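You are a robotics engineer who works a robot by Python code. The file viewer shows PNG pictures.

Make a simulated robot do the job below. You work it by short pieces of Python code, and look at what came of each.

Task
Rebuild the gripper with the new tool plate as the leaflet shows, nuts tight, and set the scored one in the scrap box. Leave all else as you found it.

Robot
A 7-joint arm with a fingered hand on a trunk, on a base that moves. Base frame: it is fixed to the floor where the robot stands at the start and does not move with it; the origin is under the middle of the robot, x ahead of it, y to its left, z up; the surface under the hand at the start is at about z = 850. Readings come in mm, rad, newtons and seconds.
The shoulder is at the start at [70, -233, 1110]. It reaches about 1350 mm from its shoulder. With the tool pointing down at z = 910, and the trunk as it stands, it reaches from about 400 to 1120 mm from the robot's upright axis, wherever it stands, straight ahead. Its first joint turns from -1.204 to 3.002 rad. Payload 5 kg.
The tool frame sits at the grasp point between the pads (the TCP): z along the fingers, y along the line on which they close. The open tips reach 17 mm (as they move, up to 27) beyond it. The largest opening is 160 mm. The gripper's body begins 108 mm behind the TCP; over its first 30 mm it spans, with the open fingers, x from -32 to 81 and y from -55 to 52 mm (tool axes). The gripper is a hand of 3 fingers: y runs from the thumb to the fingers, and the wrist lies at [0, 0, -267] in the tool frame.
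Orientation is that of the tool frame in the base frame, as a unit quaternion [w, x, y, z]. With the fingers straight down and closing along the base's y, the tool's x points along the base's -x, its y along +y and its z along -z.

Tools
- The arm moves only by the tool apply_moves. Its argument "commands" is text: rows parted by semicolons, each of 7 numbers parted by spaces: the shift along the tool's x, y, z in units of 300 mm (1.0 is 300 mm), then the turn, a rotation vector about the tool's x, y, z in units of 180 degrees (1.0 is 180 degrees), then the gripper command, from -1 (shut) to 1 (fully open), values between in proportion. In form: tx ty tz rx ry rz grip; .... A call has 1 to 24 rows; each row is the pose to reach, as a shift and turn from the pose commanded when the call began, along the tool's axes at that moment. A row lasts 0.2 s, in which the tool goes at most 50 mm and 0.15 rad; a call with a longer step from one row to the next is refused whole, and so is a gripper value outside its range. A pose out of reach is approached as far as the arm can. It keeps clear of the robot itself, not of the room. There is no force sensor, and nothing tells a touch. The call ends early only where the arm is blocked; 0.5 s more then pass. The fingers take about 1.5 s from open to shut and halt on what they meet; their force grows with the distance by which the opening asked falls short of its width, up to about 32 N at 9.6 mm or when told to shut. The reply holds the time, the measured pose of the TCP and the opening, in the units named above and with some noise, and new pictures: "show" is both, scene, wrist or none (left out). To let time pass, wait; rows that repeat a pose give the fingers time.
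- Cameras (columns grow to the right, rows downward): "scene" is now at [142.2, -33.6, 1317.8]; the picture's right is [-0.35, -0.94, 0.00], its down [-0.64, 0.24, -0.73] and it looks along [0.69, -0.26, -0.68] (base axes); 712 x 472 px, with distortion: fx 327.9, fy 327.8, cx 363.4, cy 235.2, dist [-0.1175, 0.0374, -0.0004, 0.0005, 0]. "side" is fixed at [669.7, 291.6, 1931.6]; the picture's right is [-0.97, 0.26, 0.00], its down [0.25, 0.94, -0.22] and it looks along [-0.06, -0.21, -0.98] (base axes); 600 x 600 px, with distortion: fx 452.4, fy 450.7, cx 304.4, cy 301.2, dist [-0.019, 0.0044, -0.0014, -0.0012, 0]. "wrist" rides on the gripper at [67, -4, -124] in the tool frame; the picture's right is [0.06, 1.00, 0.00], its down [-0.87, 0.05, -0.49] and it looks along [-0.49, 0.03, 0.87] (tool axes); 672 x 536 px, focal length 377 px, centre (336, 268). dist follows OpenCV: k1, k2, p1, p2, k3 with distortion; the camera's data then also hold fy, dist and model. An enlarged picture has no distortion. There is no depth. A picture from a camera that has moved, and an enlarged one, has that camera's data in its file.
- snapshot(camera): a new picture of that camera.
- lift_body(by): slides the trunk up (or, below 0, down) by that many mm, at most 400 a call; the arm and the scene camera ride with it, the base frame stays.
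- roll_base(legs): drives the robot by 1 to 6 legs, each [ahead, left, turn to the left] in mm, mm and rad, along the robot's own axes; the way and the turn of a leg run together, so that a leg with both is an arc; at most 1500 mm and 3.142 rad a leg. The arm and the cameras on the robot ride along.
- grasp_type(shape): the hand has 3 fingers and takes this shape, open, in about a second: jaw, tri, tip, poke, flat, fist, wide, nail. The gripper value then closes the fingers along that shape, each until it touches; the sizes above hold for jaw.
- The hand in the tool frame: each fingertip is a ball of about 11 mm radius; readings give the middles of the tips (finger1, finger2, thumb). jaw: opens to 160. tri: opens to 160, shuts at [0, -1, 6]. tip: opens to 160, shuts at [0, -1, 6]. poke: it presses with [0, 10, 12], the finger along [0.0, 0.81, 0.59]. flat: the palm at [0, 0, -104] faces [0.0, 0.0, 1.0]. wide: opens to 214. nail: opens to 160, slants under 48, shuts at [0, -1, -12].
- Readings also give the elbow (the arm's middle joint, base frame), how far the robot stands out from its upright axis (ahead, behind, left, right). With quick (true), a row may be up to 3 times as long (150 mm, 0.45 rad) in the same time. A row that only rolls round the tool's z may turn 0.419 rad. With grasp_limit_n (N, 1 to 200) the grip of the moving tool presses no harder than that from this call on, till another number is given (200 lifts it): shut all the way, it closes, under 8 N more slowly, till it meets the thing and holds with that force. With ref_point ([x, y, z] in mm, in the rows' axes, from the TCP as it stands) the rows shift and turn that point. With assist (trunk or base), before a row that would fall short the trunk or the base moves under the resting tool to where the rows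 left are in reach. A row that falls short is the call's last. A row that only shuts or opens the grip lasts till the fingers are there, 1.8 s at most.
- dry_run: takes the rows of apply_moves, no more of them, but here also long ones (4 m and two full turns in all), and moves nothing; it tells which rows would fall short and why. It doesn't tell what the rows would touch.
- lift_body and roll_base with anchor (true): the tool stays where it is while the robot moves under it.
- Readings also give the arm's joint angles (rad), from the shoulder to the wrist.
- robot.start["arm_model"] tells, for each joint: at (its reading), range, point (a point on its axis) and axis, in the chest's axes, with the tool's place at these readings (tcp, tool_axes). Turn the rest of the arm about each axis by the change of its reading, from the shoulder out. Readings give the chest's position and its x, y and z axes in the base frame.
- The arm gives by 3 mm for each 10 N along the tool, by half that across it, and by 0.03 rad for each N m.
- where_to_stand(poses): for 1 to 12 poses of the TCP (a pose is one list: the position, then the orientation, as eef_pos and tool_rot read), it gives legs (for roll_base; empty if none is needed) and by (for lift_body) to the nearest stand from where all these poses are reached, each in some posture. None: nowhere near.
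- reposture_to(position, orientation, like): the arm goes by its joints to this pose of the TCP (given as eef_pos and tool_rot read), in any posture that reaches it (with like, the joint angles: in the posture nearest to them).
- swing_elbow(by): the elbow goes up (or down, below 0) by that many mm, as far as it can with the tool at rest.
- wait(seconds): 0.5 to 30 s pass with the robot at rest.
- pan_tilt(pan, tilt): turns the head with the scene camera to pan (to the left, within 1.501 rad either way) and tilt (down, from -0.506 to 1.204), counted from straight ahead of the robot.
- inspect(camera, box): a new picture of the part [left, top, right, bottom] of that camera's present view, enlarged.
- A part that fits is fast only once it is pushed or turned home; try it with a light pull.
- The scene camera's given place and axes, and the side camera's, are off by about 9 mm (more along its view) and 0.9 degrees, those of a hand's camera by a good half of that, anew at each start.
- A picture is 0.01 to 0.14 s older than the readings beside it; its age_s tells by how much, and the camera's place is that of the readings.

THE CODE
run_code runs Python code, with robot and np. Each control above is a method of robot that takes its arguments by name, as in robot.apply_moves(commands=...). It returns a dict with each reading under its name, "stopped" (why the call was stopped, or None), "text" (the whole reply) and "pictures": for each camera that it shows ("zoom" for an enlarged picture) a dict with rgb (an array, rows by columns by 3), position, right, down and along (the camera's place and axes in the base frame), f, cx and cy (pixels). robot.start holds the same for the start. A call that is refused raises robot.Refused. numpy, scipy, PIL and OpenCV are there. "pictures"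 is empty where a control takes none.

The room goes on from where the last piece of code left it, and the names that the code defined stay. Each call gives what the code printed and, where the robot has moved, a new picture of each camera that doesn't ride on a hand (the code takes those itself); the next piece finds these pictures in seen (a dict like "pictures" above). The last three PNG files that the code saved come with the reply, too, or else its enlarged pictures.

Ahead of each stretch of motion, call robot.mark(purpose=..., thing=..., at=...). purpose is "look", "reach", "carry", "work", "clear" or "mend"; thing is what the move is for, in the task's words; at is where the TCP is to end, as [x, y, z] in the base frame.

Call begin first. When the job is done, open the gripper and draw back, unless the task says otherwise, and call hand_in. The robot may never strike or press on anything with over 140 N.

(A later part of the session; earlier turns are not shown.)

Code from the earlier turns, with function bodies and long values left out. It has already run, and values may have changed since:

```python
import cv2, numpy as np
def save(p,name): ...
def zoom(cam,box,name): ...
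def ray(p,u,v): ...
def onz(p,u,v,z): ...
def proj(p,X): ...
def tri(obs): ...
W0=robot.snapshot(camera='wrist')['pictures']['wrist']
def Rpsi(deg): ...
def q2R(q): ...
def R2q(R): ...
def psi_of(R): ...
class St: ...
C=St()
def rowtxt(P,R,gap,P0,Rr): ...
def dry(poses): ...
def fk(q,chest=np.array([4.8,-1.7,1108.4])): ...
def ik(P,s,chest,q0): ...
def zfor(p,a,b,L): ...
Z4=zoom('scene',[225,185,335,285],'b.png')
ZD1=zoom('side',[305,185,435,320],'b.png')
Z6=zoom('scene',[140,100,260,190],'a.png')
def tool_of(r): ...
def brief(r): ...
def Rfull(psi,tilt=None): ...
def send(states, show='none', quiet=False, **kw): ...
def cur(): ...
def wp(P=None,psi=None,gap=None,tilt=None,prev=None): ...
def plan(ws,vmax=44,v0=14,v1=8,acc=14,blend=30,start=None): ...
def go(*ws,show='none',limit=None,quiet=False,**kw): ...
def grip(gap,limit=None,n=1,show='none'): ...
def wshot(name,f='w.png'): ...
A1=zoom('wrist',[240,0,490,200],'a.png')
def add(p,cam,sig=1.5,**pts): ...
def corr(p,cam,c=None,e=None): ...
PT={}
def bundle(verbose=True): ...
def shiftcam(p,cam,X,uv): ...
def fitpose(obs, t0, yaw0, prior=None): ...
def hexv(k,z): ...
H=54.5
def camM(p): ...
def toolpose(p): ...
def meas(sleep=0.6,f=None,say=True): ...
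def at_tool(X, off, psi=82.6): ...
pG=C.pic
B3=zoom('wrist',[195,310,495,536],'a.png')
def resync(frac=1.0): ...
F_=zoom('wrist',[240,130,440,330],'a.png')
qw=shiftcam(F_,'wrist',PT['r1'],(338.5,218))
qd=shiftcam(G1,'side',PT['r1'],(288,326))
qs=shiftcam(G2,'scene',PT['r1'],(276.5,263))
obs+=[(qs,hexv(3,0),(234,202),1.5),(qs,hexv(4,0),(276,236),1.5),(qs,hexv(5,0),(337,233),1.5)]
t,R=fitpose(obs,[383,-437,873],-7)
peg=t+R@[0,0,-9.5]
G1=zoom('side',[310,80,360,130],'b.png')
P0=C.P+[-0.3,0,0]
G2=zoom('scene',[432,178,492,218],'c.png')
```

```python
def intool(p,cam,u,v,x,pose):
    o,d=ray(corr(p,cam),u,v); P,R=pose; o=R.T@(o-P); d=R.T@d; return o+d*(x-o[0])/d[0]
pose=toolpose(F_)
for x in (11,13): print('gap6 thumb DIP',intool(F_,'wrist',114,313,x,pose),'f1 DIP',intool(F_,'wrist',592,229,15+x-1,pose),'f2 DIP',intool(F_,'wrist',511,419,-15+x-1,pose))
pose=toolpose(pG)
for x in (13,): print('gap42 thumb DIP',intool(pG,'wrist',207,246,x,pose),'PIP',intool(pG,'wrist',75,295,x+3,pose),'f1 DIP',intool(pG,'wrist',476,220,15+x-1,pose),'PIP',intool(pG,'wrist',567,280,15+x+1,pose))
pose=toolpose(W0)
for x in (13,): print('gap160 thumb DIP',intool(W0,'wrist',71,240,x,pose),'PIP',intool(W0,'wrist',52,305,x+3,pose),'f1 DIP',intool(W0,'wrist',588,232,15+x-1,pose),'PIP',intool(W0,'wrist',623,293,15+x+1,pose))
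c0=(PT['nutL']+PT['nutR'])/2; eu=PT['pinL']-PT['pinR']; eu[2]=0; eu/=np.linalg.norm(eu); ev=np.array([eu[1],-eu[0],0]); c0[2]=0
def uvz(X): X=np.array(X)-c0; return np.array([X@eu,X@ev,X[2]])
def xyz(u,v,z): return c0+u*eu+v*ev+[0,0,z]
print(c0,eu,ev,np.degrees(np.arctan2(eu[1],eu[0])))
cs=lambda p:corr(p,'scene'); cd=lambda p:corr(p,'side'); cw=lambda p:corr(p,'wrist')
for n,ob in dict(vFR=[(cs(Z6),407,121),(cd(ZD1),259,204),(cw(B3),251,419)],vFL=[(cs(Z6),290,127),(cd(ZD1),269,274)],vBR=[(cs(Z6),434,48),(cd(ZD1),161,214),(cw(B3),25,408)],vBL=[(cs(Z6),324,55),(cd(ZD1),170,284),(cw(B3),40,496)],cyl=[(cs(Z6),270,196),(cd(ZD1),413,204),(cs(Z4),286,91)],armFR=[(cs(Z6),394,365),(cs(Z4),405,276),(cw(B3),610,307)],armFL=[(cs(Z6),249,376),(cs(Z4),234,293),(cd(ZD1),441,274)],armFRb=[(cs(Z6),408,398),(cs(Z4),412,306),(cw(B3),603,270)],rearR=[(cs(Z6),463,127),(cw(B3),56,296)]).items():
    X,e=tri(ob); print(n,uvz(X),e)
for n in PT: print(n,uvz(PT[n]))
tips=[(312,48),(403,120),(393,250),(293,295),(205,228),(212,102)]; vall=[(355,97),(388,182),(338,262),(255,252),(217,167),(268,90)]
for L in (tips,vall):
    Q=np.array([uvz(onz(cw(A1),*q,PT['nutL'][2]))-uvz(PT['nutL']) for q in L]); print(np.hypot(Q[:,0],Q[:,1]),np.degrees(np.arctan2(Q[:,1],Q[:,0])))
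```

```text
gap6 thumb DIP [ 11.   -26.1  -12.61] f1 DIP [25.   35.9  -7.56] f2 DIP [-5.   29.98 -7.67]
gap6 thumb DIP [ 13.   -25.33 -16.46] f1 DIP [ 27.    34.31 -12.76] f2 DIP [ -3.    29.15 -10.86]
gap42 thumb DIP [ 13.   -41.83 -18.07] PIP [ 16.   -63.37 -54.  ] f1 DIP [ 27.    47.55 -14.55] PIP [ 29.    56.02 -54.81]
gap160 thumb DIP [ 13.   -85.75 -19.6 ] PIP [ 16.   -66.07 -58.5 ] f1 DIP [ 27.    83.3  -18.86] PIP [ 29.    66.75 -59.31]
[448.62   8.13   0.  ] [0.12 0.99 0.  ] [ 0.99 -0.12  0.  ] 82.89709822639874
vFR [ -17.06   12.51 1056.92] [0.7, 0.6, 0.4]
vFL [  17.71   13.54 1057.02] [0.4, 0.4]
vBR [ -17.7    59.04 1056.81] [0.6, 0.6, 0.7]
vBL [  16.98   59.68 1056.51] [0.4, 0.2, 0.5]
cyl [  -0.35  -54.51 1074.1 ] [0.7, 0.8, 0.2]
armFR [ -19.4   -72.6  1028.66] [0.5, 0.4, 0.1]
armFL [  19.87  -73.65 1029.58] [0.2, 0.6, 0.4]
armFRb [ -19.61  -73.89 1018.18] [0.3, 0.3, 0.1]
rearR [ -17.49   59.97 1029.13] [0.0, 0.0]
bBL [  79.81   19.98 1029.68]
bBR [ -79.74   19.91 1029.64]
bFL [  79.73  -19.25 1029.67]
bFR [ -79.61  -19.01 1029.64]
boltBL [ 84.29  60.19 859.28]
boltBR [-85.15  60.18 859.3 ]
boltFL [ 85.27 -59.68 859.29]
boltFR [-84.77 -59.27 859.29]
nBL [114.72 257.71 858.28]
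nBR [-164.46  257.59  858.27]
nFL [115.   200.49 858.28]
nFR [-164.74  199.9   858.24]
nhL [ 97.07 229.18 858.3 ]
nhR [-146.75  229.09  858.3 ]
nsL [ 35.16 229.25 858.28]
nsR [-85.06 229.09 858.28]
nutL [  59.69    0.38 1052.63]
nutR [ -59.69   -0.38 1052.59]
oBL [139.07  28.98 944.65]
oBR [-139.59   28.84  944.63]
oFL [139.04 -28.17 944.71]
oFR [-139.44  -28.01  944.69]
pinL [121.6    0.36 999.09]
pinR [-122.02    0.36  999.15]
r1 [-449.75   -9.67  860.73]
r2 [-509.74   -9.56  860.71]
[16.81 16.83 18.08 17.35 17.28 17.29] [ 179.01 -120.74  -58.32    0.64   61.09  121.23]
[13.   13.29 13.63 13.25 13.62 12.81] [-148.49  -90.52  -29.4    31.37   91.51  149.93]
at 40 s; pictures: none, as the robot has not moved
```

```python
print(C.last['robot x, y, heading'],C.last['chest position'],C.last['chest axes'])
Q=np.array([uvz(onz(cd(ZD1),*q,PT['nutR'][2]))-uvz(PT['nutR']) for q in [(266,85),(298,98),(238,139),(235,106)]]); print(np.hypot(Q[:,0],Q[:,1]),np.degrees(np.arctan2(Q[:,1],Q[:,0])))
robot.mark(purpose='clear',thing='right pin',at=[386,-437,965])
r=grip(42)
robot.mark(purpose='reach',thing='right nut',at=[441,-51,1054])
N=PT['nutR']
r=go(dict(P=C.P+[0,0,70]),dict(P=[425,-160,1115],psi=105),dict(P=[N[0],N[1],1112],psi=112.9),dict(P=[N[0],N[1],1085]),v0=10,blend=40)
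meas(f='a.png'); pH=C.pic
print(C.last['robot x, y, heading'],C.last['chest position'],C.last['chest axes'])
u,v=proj(cw(pH),N)
H1=zoom('wrist',[u-100,v-80,u+100,v+80],'b.png'); print(proj(cw(H1),N))
G2=zoom('scene',[425,160,515,220],'c.png')
```

```text
[-162.1, -109.8, -0.001] [-164.0, -110.5, 1110.9] [[1.0, 0.0008, -0.0033], [-0.0008, 1.0, 0.0048], [0.0033, -0.0048, 1.0]]
[17.21 17.14 18.66 17.72] [-177.59 -120.6    63.87  118.59]
t 41.5 P [ 386.4 -436.6  900. ] err [3.32 0.49 2.  ] psi 82.78 tilt [0. 0.] gap 41.9 tips [[15.3, 31.4, 6.2], [-15.5, 32.5, 7.1], [-0.8, -32.7, 5.4]] q [2.464, 0.939, -2.328, 2.323, -1.255, 0.358, -0.199] stopped None
t 45.0 P [ 441.9  -47.2 1085.9] err [1.04 3.85 0.9 ] psi 113.00 tilt [-0.13 -0.19] gap 41.9 tips [[15.3, 31.4, 6.2], [-15.5, 32.5, 7.1], [-0.5, -33.0, 4.4]] q [2.466, 0.257, -1.957, 1.934, -1.127, 0.749, -0.293] stopped None
meas [ 441.16  -47.56 1085.24] err [0.29 3.49 0.24] psi 112.97 tilt [-0.17 -0.17]
[-162.1, -109.8, 0.001] [-162.9, -108.2, 1108.8] [[1.0, 0.001, -0.0038], [-0.001, 1.0, 0.0021], [0.0038, -0.0021, 1.0]]
[338.43 268.66]
at 45 s; pictures: scene, side, a.png, b.png, c.png
```

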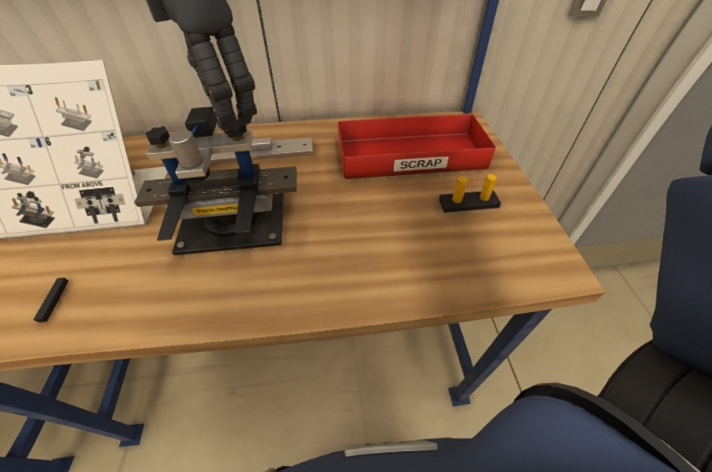

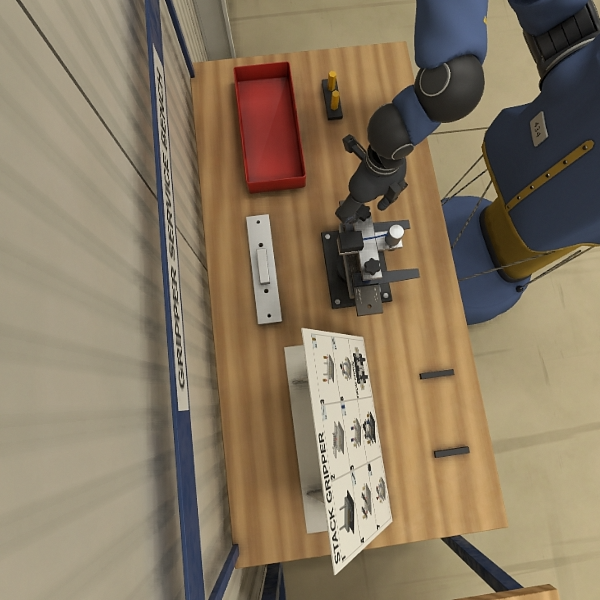

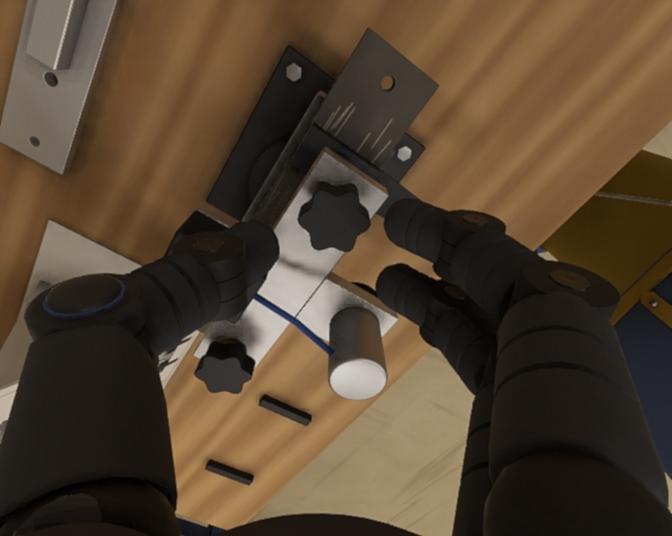

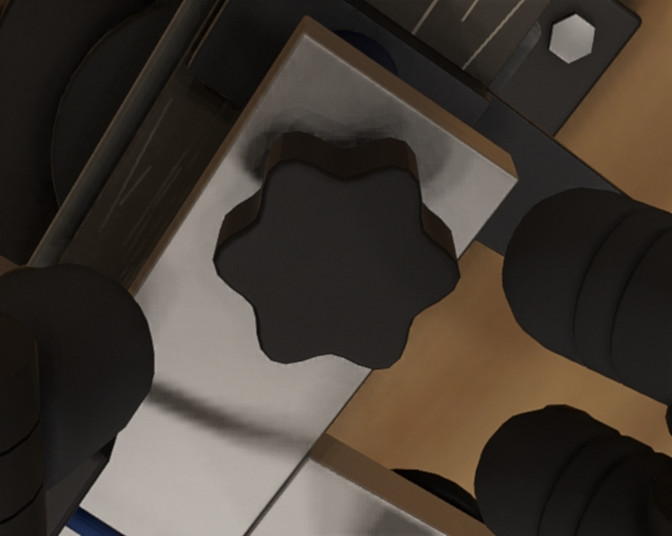

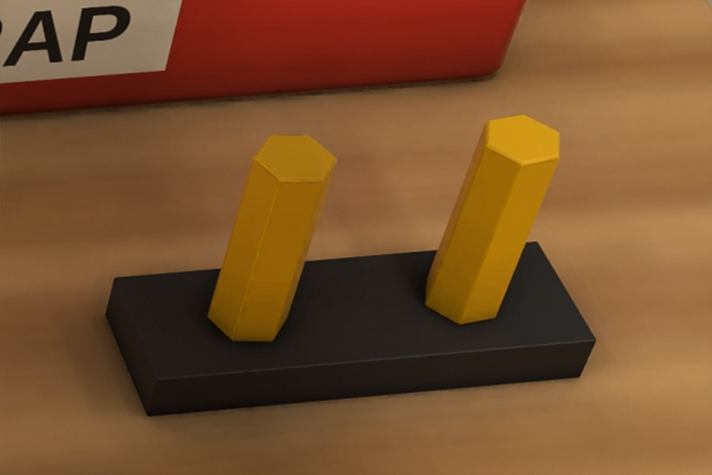

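```python
add(H1,'wrist',1.5,nutR=(336.5,266.5),bBR=(305,33),bFR=(517,180),boltFR=(572,38))
add(pH,'wrist',0.7,boltBR=(294,71.5),oBR=(368,28),oFR=(438,85),nhL=(34.5,141),nsL=(51,79),nFL=(62,174))
bundle(False); print(PT['nutR'],PT['nutL'])
def est(): return (np.array(C.last['eef_pos'])+C.mP)/2
def resync(frac=1.0): C.P=C.P+frac*(est()-C.P)
resync()
N=PT['nutR'].copy()
r=go(dict(P=[N[0],N[1],1054.5]),v0=10,v1=5,acc=8); meas(f='a.png')
print('nut in tool',C.mR.T@(N-est()))
G2=zoom('scene',[175,85,295,165],'c.png')
```

```text
wrist [ 2.63 -1.29 -9.98] [-0.67  0.11 -0.29] [0.61 0.81 1.51]
scene [ 1.48  7.16 -7.48] [0.04 0.66 0.13] [1.14 1.7  1.31]
side [ 3.5  -2.14 -2.93] [-0.14  0.41 -0.52] [2.71 2.2  2.51]
rms 0.6222247793138792 big [('scene', 'nutR', array([0.6, 3. ])), ('scene', 'oFL', array([-0.2,  2.6])), ('scene', 'oFR', array([-0.6,  3.6]))]
[ 441.12  -51.38 1052.32] [ 456.05   67.01 1052.4 ]
t 46.1 P [ 439.6  -53.  1054.8] err [-1.52 -1.62  0.3 ] psi 112.84 tilt [-0.13 -0.19] gap 41.9 tips [[15.3, 31.4, 6.2], [-15.5, 32.5, 7.1], [-0.5, -33.0, 4.4]] q [2.428, 0.267, -1.96, 1.97, -1.112, 0.695, -0.269] stopped None
meas [ 439.02  -53.7  1053.42] err [-2.1  -2.32 -1.08] psi 113.00 tilt [-0.13 -0.08]
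nut in tool [-1.11 -2.44  1.79]
at 46 s; pictures: scene, side, a.png, c.png
```

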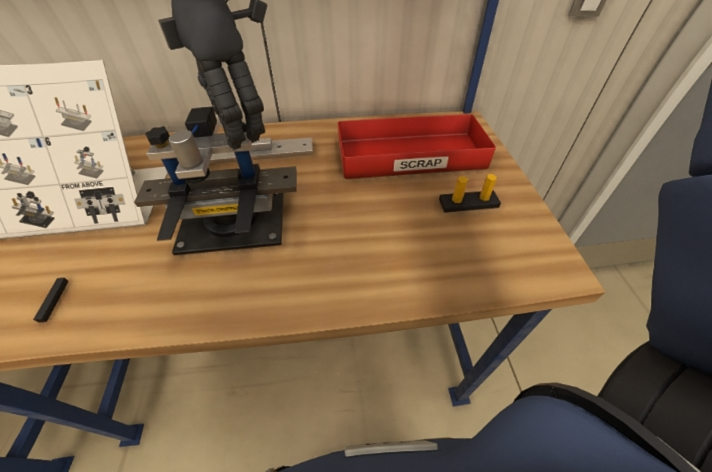

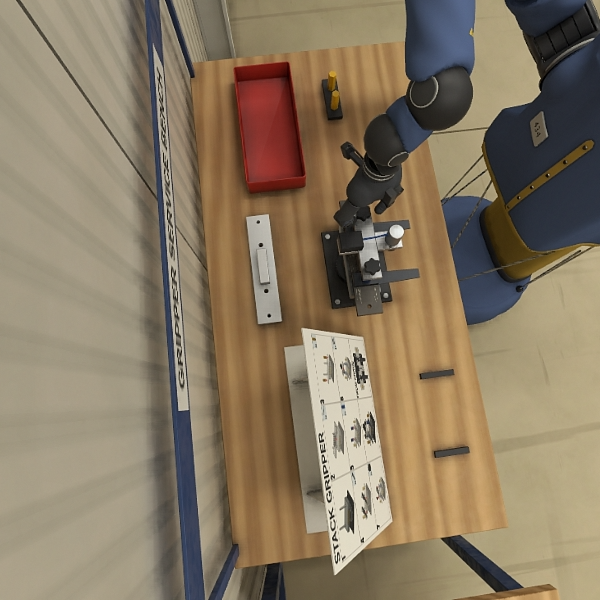

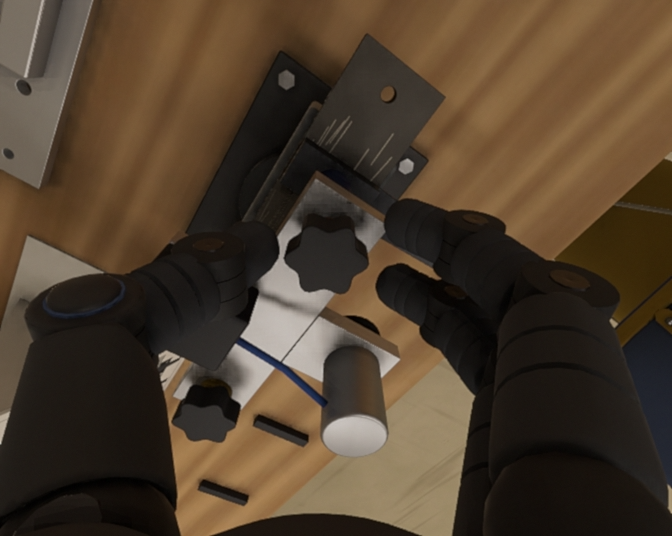

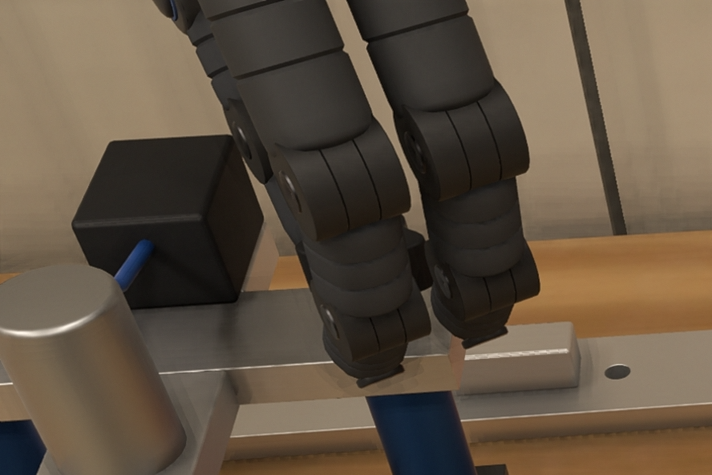

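```python
C.P=C.P-[1.4,2.4,0.3]
r=send([wp([N[0],N[1],1054.5],gap=40),wp([N[0],N[1],1054.5],gap=36)]); meas()
print('nut in tool',C.mR.T@(N-est()))
r=grip(0,limit=30); meas(f='a.png')
print('nut in tool',C.mR.T@(N-est()))
H2=zoom('wrist',[230,180,440,340],'b.png')
```

```text
t 47.2 P [ 441.5  -50.8 1054. ] err [ 0.38  0.58 -0.5 ] psi 112.84 tilt [-0.13 -0.19] gap 34.4 tips [[15.0, 27.3, 6.5], [-15.2, 27.4, 6.0], [-0.2, -30.0, 4.6]] q [2.433, 0.26, -1.97, 1.965, -1.1, 0.698, -0.267] stopped None
meas [ 441.2   -51.03 1054.29] err [ 0.08  0.35 -0.21] psi 112.87 tilt [-0.03 -0.14]
nut in tool [0.34 0.4  1.83]
t 48.8 P [ 442.2  -51.1 1053.6] err [ 1.08  0.28 -0.9 ] psi 113.00 tilt [-0.13 -0.19] gap 25.9 tips [[15.2, 19.8, 5.6], [-15.3, 20.3, 5.1], [-0.1, -23.9, 3.7]] q [2.433, 0.262, -1.97, 1.965, -1.1, 0.698, -0.267] stopped None
meas [ 441.49  -51.69 1054.76] err [ 0.37 -0.31  0.26] psi 113.02 tilt [-0.12 -0.02]
nut in tool [-0.3   0.66  1.86]
at 49 s; pictures: scene, side, a.png, b.png
```

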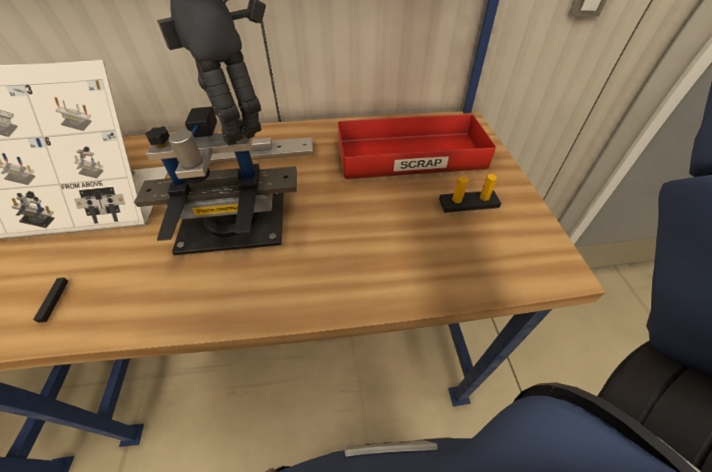

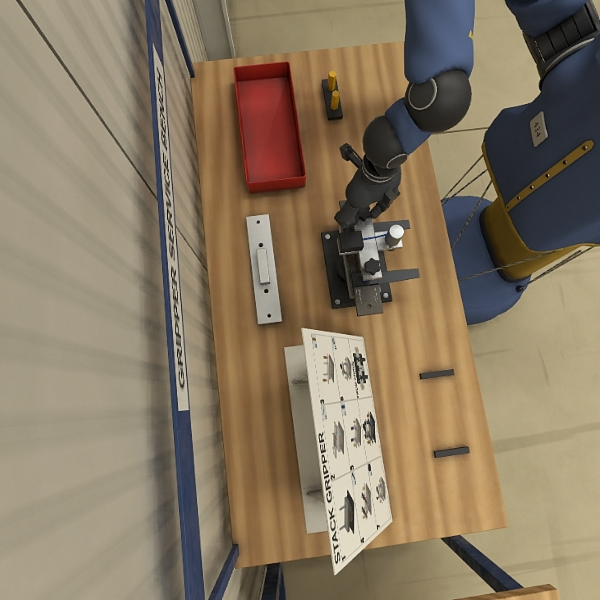

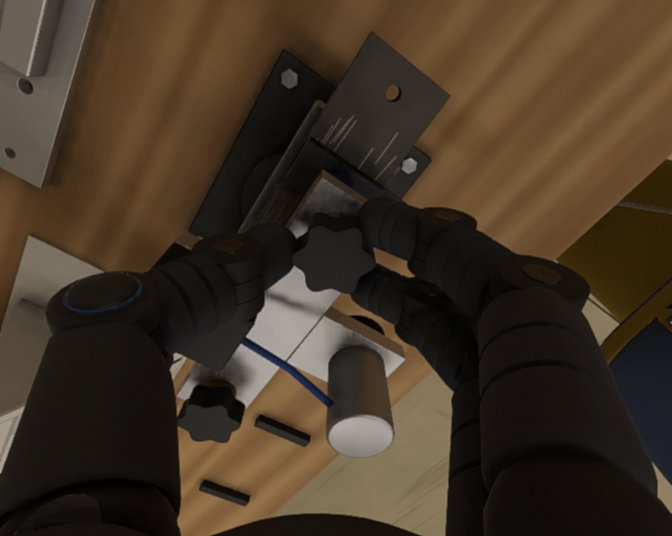

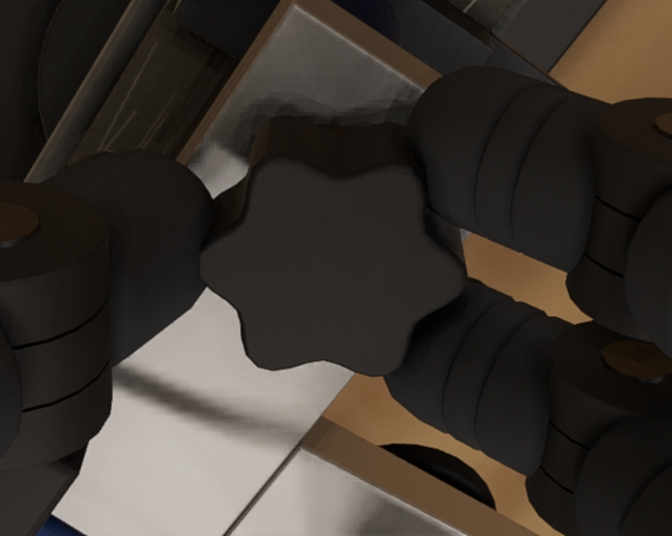

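```python
robot.mark(purpose='work',thing='right nut',at=[441,-51,1054])
def roll(psi1,step=20,first=6,last=8,**kw):
    L=abs(psi1-C.psi); sg=np.sign(psi1-C.psi)
    for n in range(1,200):
        st=np.minimum(np.minimum(first+7*np.arange(n),last+7*np.arange(n)[::-1]),step)
        if st.sum()>=L: break
    return [wp(psi=C.psi+sg*a) for a in np.cumsum(st)*L/st.sum()]
r=send(roll(140,step=7,first=4,last=6)); meas(f='a.png')
H2=zoom('wrist',[230,180,440,340],'b.png')
G2=zoom('scene',[185,90,275,150],'c.png')
```

```text
t 50.2 P [ 441.7  -50.8 1053.7] err [ 0.58  0.58 -0.8 ] psi 140.12 tilt [0. 0.] gap 25.8 tips [[15.2, 19.8, 5.6], [-15.2, 18.6, 5.2], [-0.1, -23.9, 3.7]] q [2.466, 0.25, -2.016, 1.969, -1.042, 0.717, -0.728] stopped None
meas [ 441.16  -49.57 1053.01] err [ 0.04  1.81 -1.49] psi 140.16 tilt [0.02 0.1 ]
at 50 s; pictures: scene, side, a.png, b.png, c.png
```

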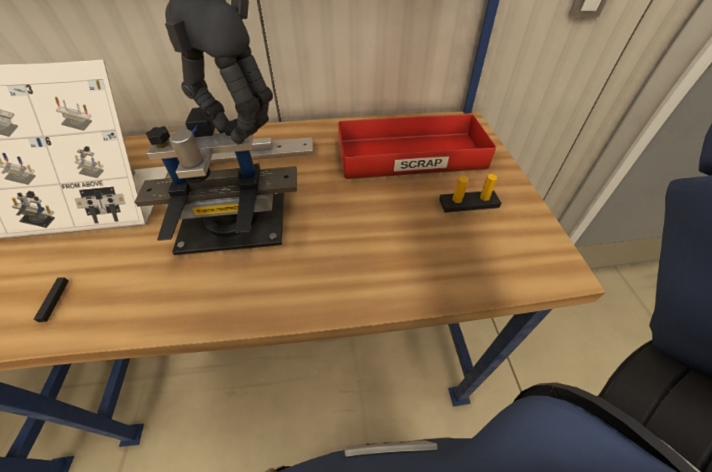

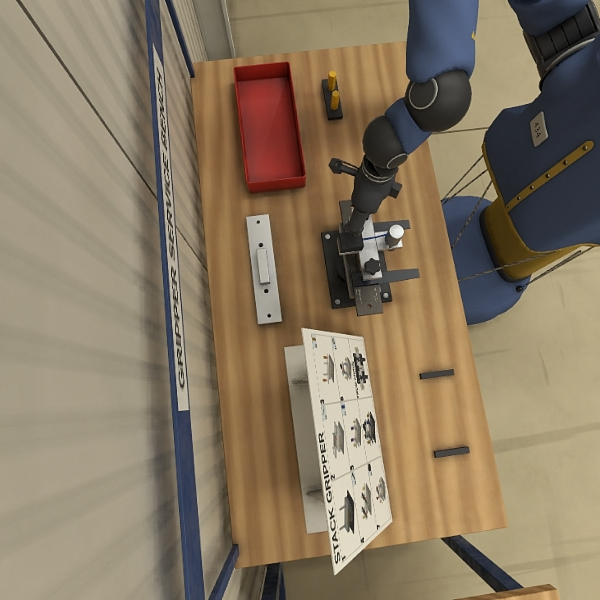

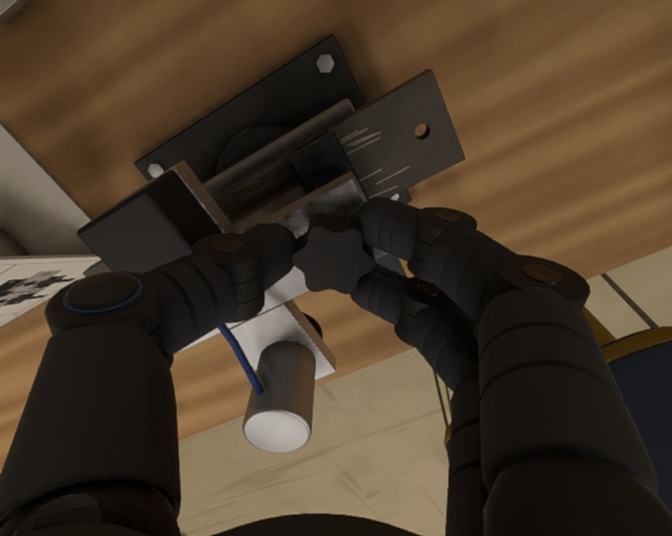

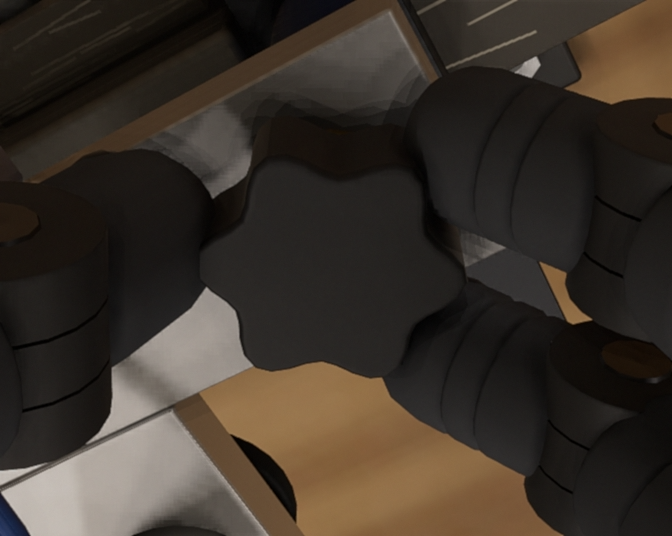

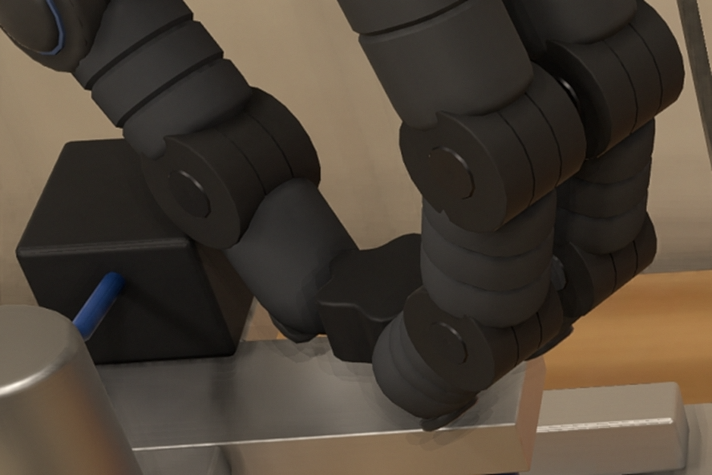

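```python
r=send(roll(262.9,step=18)); meas(f='a.png')
H2=zoom('wrist',[230,180,440,340],'b.png')
G2=zoom('scene',[185,90,275,150],'c.png')
```

```text
t 52.3 P [ 439.7  -52.7 1054.3] err [-1.42 -1.32 -0.2 ] psi -96.89 tilt [-0.09 -0.08] gap 26.0 tips [[14.9, 19.6, 4.8], [-15.2, 18.6, 5.2], [0.5, -24.9, 3.5]] q [2.637, 0.157, -2.243, 1.993, -0.728, 0.784, -2.777] stopped None
meas [ 439.34  -53.07 1054.78] err [-1.78 -1.69  0.28] psi -96.93 tilt [-0.17 -0.29]
at 52 s; pictures: scene, side, a.png, b.png, c.png
```

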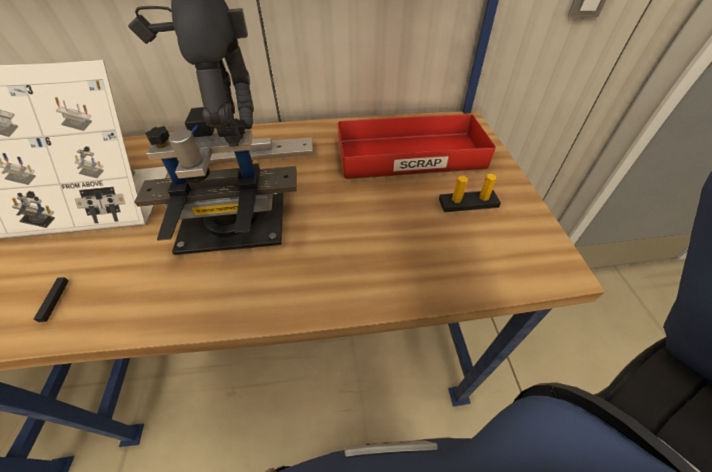

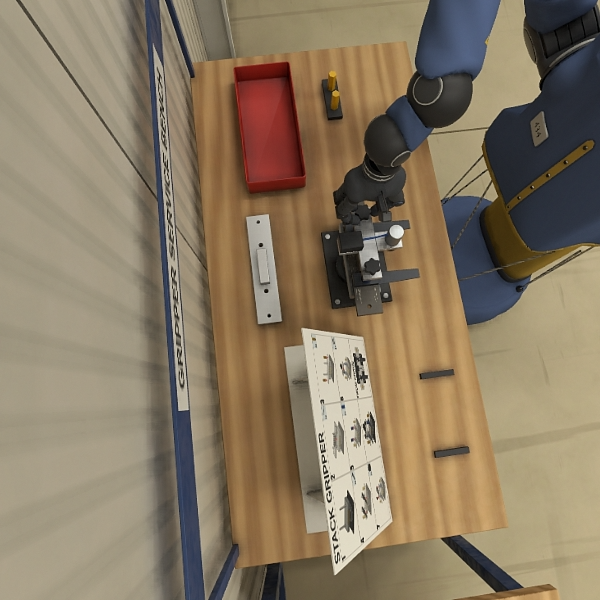

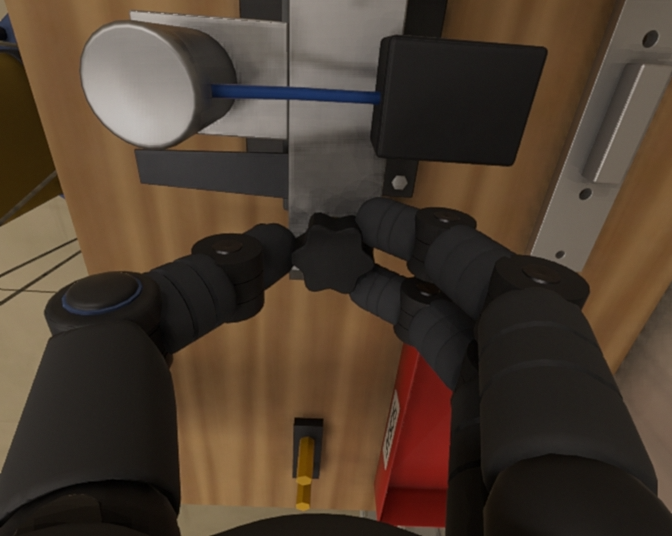

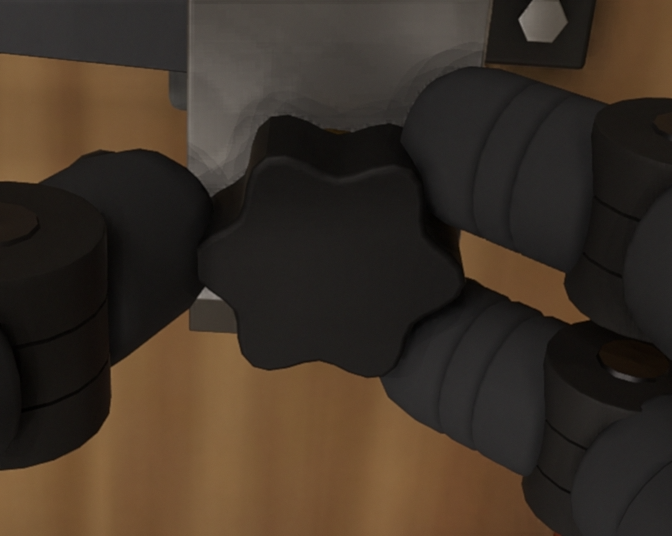

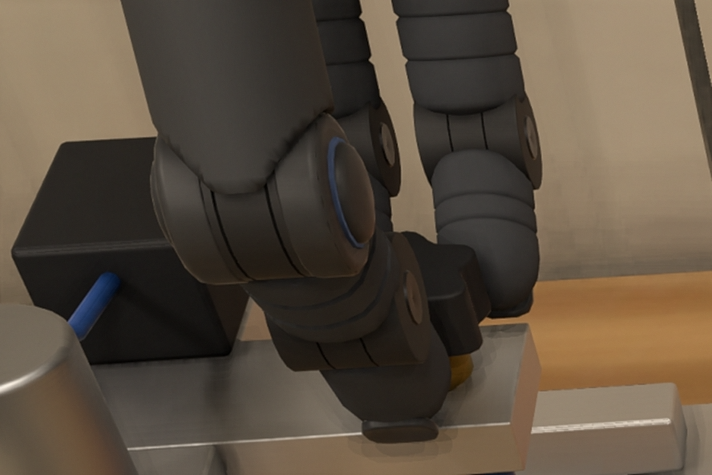

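```python
K1=zoom('wrist',[500,10,672,280],'a.png')
K2=zoom('wrist',[270,20,560,250],'b.png')
def regrip(N,z,psi,gap=40,lift=22):
    # open, rise a little, roll back, come down again
    st=[wp(gap=gap)]; P0=C.P.copy(); up=np.array([N[0],N[1],z+lift])
    st+=[wp((P0+up)/2,gap=gap),wp(up,gap=gap)]
    L=psi-C.psi; n=int(np.ceil(abs(L)/22.5))+1; w=np.ones(n); w[0]=w[-1]=0.55; a=C.psi+np.cumsum(w)*L/w.sum()
    st+=[wp(up,psi=x,gap=gap) for x in a]
    st+=[wp([N[0],N[1],z+lift*f],psi=psi,gap=gap) for f in (0.55,0.18,0)]
    return st
r=send(regrip(N,1055.5,82.9)); meas()
print('nut in tool',C.mR.T@(N-est()))
H2=zoom('wrist',[230,180,440,340],'c.png')
```

```text
t 56.5 P [ 440.7  -51.8 1058. ] err [-0.42 -0.42  2.5 ] psi 83.19 tilt [0.09 0.08] gap 41.3 tips [[14.9, 30.5, 5.6], [-15.2, 30.9, 6.0], [-0.3, -31.8, 5.4]] q [2.384, 0.281, -1.908, 1.957, -1.178, 0.682, 0.229] stopped None
meas [ 441.93  -51.6  1056.7 ] err [ 0.81 -0.22  1.2 ] psi 83.25 tilt [0.18 0.16]
nut in tool [-0.28  0.22  5.04]
at 57 s; pictures: scene, side, a.png, b.png, c.png
```

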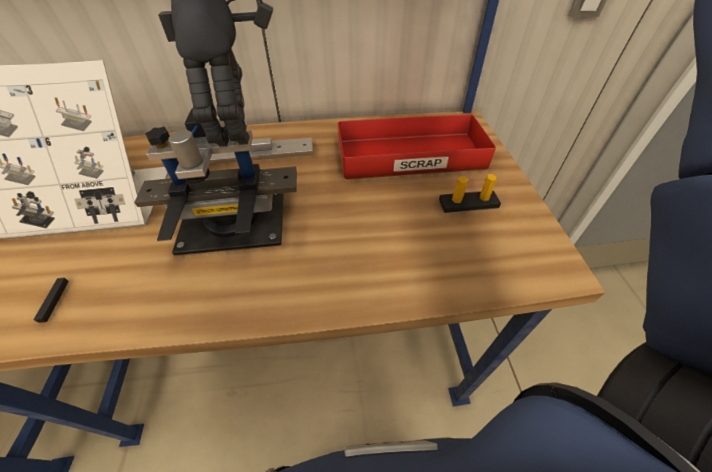

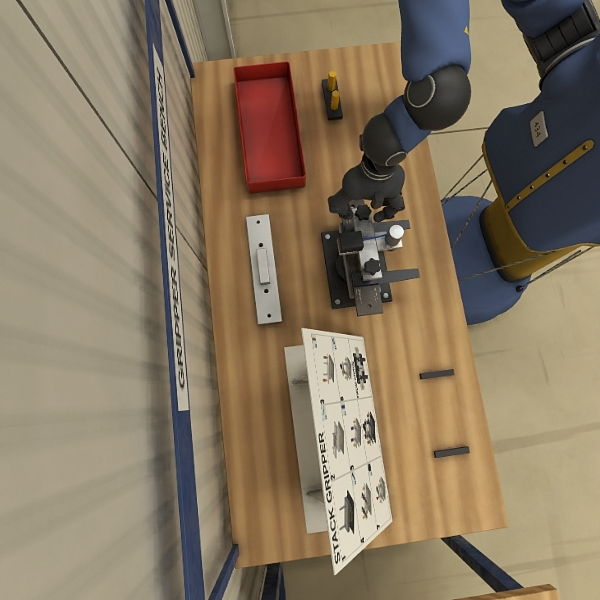

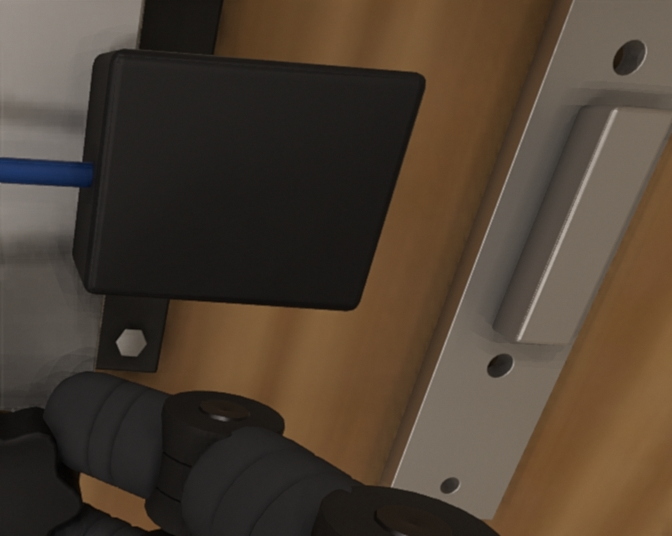

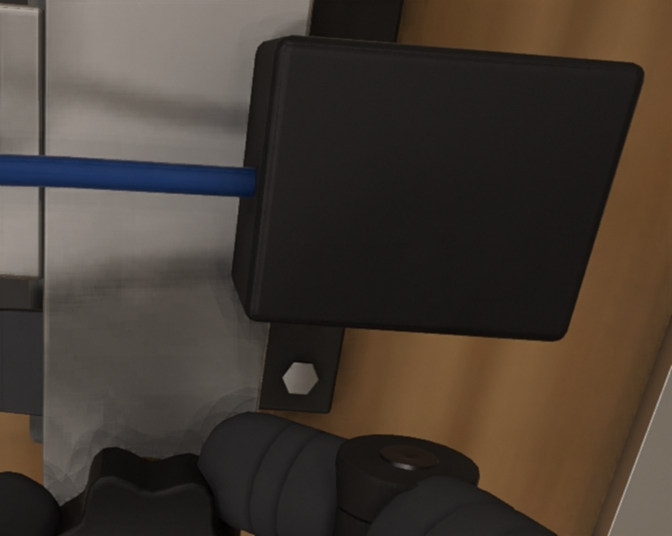

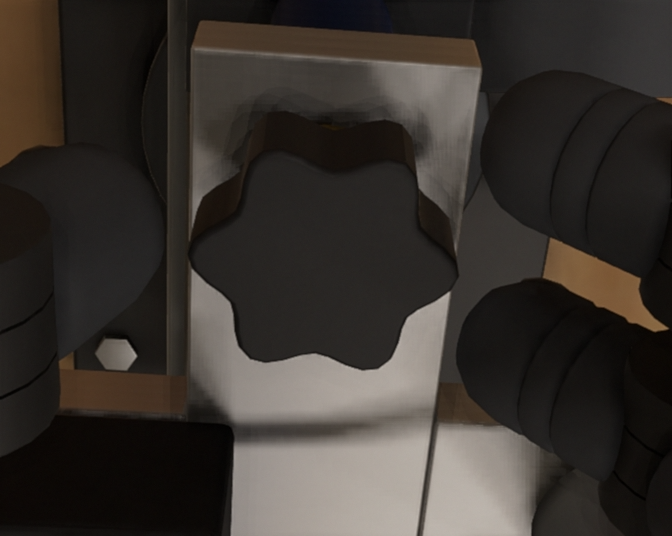

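```python
add(K1,'wrist',1.2,nsL=(630,57),nsR=(500.5,365.5),nhR=(450,485),boltBR=(131,342.5))
add(H2,'wrist',1.5,bBR=(192,47),bFR=(481,68),boltBL=(116,353))
r=send([wp([N[0],N[1],1055]),wp([N[0],N[1],1055],gap=0)],grasp_limit_n=25)
r=send([wp([N[0],N[1],1058.5],psi=88)]+[wp([N[0],N[1],1058.5],psi=a) for a in np.r_[100,118,138,158,178,198,218,238,254,262.9]]); meas()
H2=zoom('wrist',[230,180,440,340],'b.png')
G2=zoom('scene',[185,90,275,150],'c.png')
```

```text
t 58.6 P [ 440.9  -51.7 1057.6] err [-0.22 -0.32  2.6 ] psi 83.35 tilt [0.09 0.08] gap 23.5 tips [[15.0, 19.5, 5.3], [-14.9, 19.2, 6.0], [0.1, -25.3, 4.3]] q [2.384, 0.281, -1.908, 1.957, -1.178, 0.682, 0.227] stopped None
t 61.2 P [ 440.8  -52.3 1058.3] err [-0.32 -0.92 -0.2 ] psi -96.81 tilt [-0.15  0.17] gap 22.1 tips [[15.0, 19.5, 5.3], [-15.2, 18.3, 6.3], [0.0, -25.8, 4.6]] q [2.628, 0.162, -2.232, 1.984, -0.747, 0.794, -2.791] stopped None
meas [ 441.36  -51.93 1057.34] err [ 0.24 -0.55 -1.16] psi -96.86 tilt [-0.2   0.11]
at 61 s; pictures: scene, side, b.png, c.png
```

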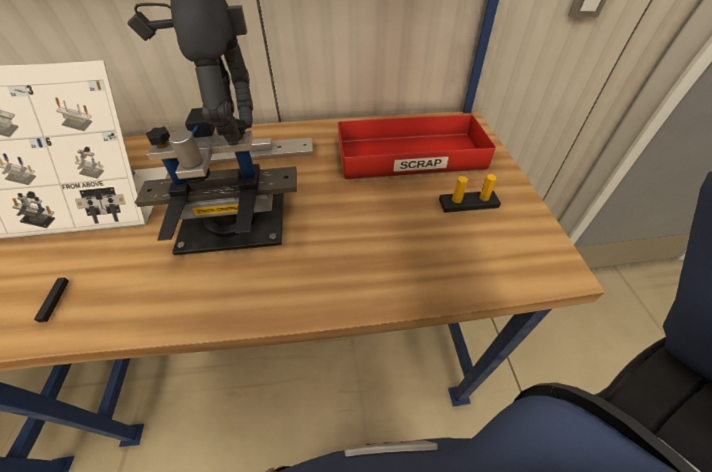

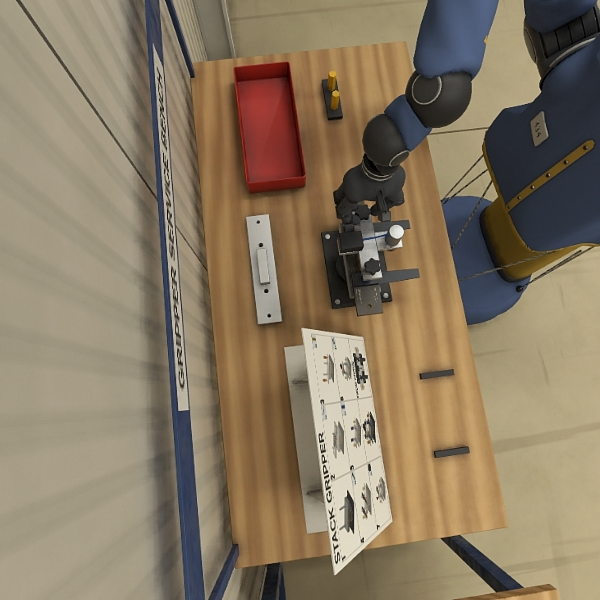

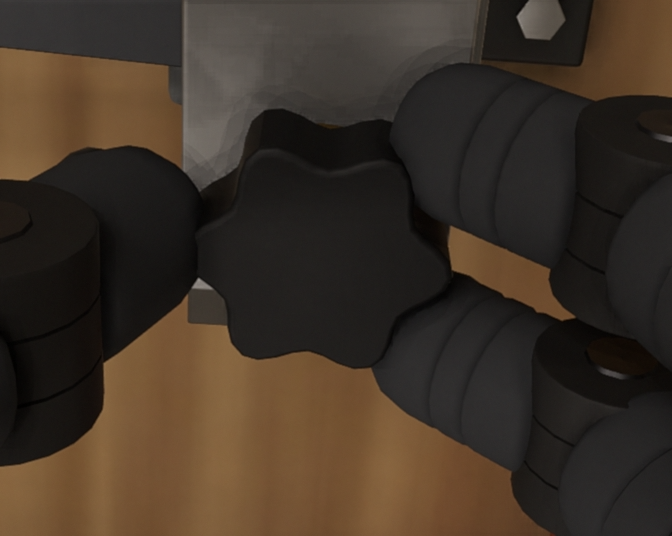

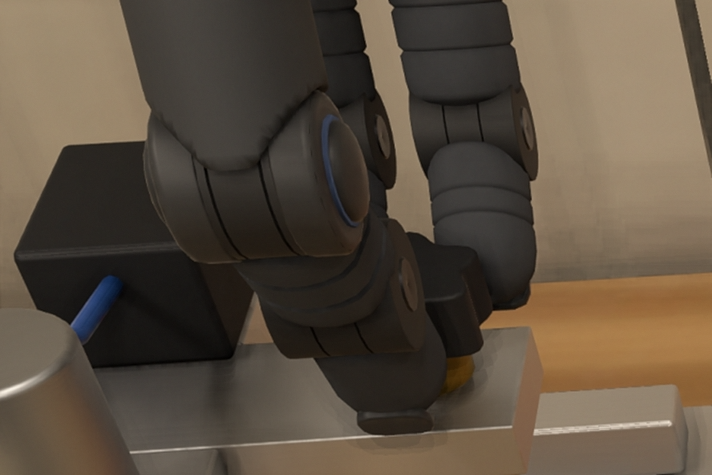

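```python
r=send([wp([N[0],N[1],1061]),wp([N[0],N[1],1063])]); meas()
G2=zoom('scene',[185,90,275,150],'c.png')
```

```text
t 61.7 P [ 440.8  -50.1 1058.8] err [-0.32  1.28 -4.2 ] psi -96.49 tilt [-0.32  0.02] gap 21.4 tips [[15.3, 18.2, 6.2], [-15.2, 18.3, 6.3], [0.0, -25.8, 4.6]] q [2.634, 0.162, -2.231, 1.986, -0.747, 0.791, -2.796] stopped None
meas [ 440.67  -53.79 1058.58] err [-0.45 -2.42 -4.42] psi -96.39 tilt [-0.49 -0.06]
at 62 s; pictures: scene, side, c.png
```

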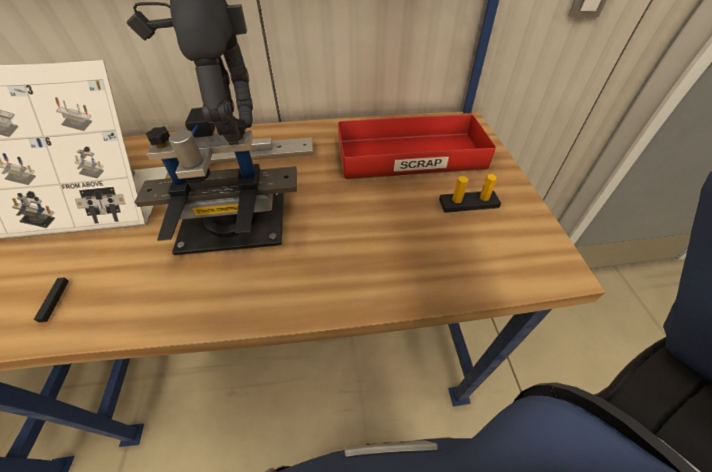

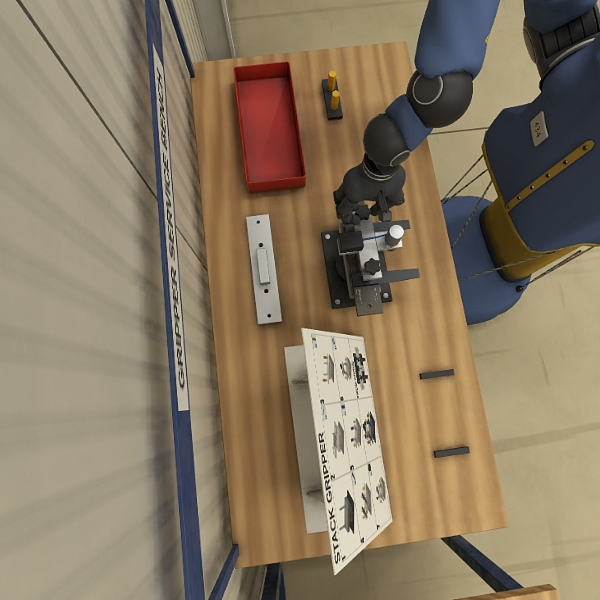

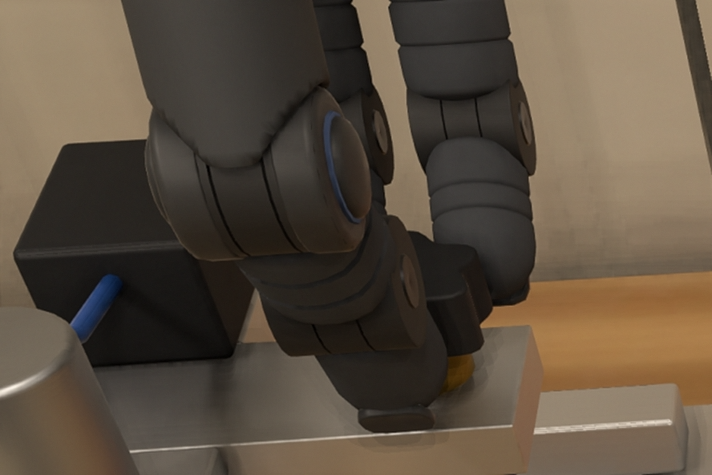

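```python
def stroke(N,z,psi0,psi1,pull=5,limit=25):
    st=regrip(N,z,psi0); st+=[wp([N[0],N[1],z],psi=psi0,gap=0)]
    r=send(st,quiet=True,grasp_limit_n=limit); z0=r['eef_pos'][2]
    sg=np.sign(psi1-psi0); P=[N[0],N[1],z+pull]
    st=[wp(P,psi=psi0+5*sg)]; L=psi1-psi0-5*sg; n=int(np.ceil(abs(L)/21))+1; w=np.ones(n); w[0]=0.6; w[-1]=0.45
    st+=[wp(P,psi=psi0+5*sg+a) for a in np.cumsum(w)*L/w.sum()]
    r=send(st); meas(say=False); e=est()-C.P; print('z at grip',z0,'now',est()[2],'err',e)
    return e
tot=330
for i in range(2):
    e=stroke(N,1055+0.6*i,82.9,262.9); tot+=180; print('total',tot)
    G2=zoom('scene',[185,90,275,150],'c%d.png'%i)
    if e[2]>-1.8: break
```

```text
t 70.0 P [ 442.1  -51.8 1057. ] err [ 0.98 -0.42 -3.  ] psi -96.32 tilt [-0.17 -0.15] gap 23.7 tips [[15.3, 19.1, 5.8], [-15.2, 18.3, 5.9], [-0.5, -25.7, 4.9]] q [2.623, 0.169, -2.22, 1.988, -0.761, 0.785, -2.8] stopped None
z at grip 1055.4 now 1057.3699610876279 err [ 0.56 -0.86 -2.63]
total 510
t 78.2 P [ 441.2  -51.9 1059.6] err [ 0.08 -0.52 -1.  ] psi -96.81 tilt [-0.33 -0.14] gap 24.6 tips [[15.4, 19.0, 5.7], [-14.6, 18.3, 5.6], [-0.1, -25.8, 4.2]] q [2.618, 0.173, -2.208, 1.984, -0.782, 0.785, -2.8] stopped None
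z at grip 1058.1 now 1058.490862096626 err [-0.41 -1.23 -2.11]
total 690
at 78 s; pictures: scene, side, c0.png, c1.png
```

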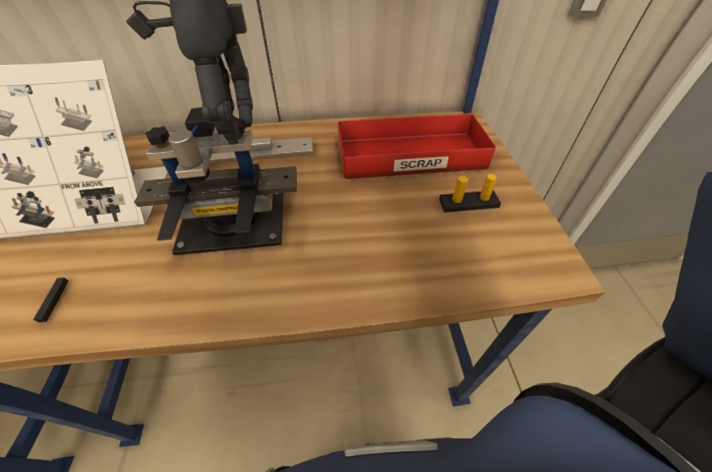

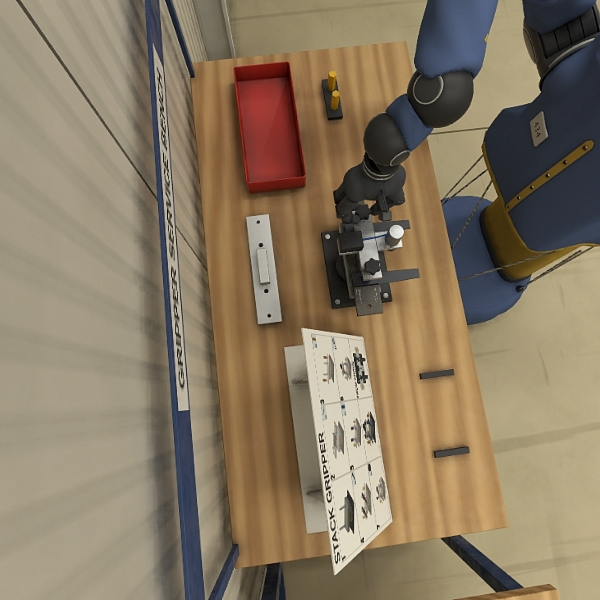

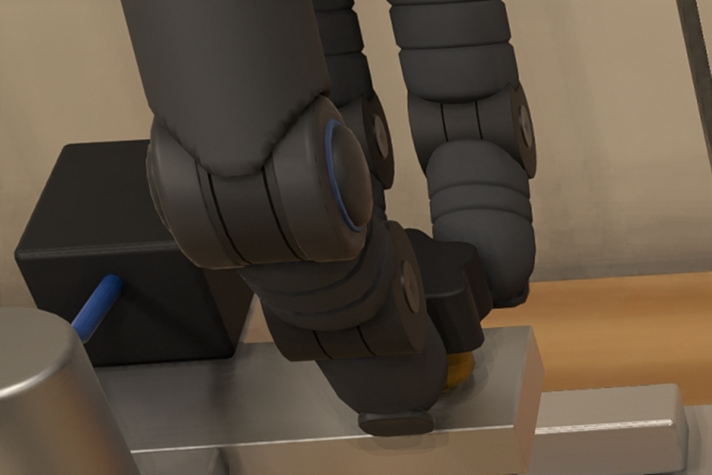

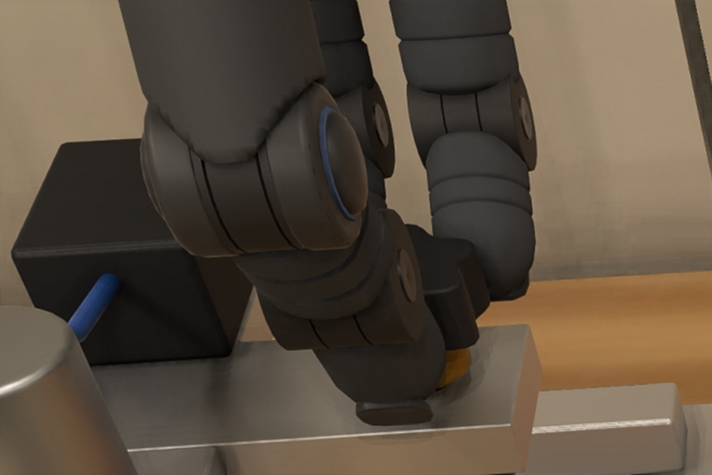

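```python
r=send([wp(C.P+[0,0,3.5])]); meas()
G2=zoom('scene',[185,90,275,150],'c.png')
```

```text
t 78.6 P [ 441.2  -52.  1060. ] err [ 0.08 -0.62 -4.1 ] psi -96.65 tilt [-0.32  0.02] gap 24.6 tips [[15.4, 19.0, 5.7], [-14.6, 18.3, 5.6], [-0.1, -25.8, 4.2]] q [2.62, 0.173, -2.208, 1.984, -0.782, 0.789, -2.805] stopped None
meas [ 440.19  -53.37 1057.82] err [-0.93 -2.   -6.28] psi -96.68 tilt [-0.45 -0.08]
at 79 s; pictures: scene, side, c.png
```

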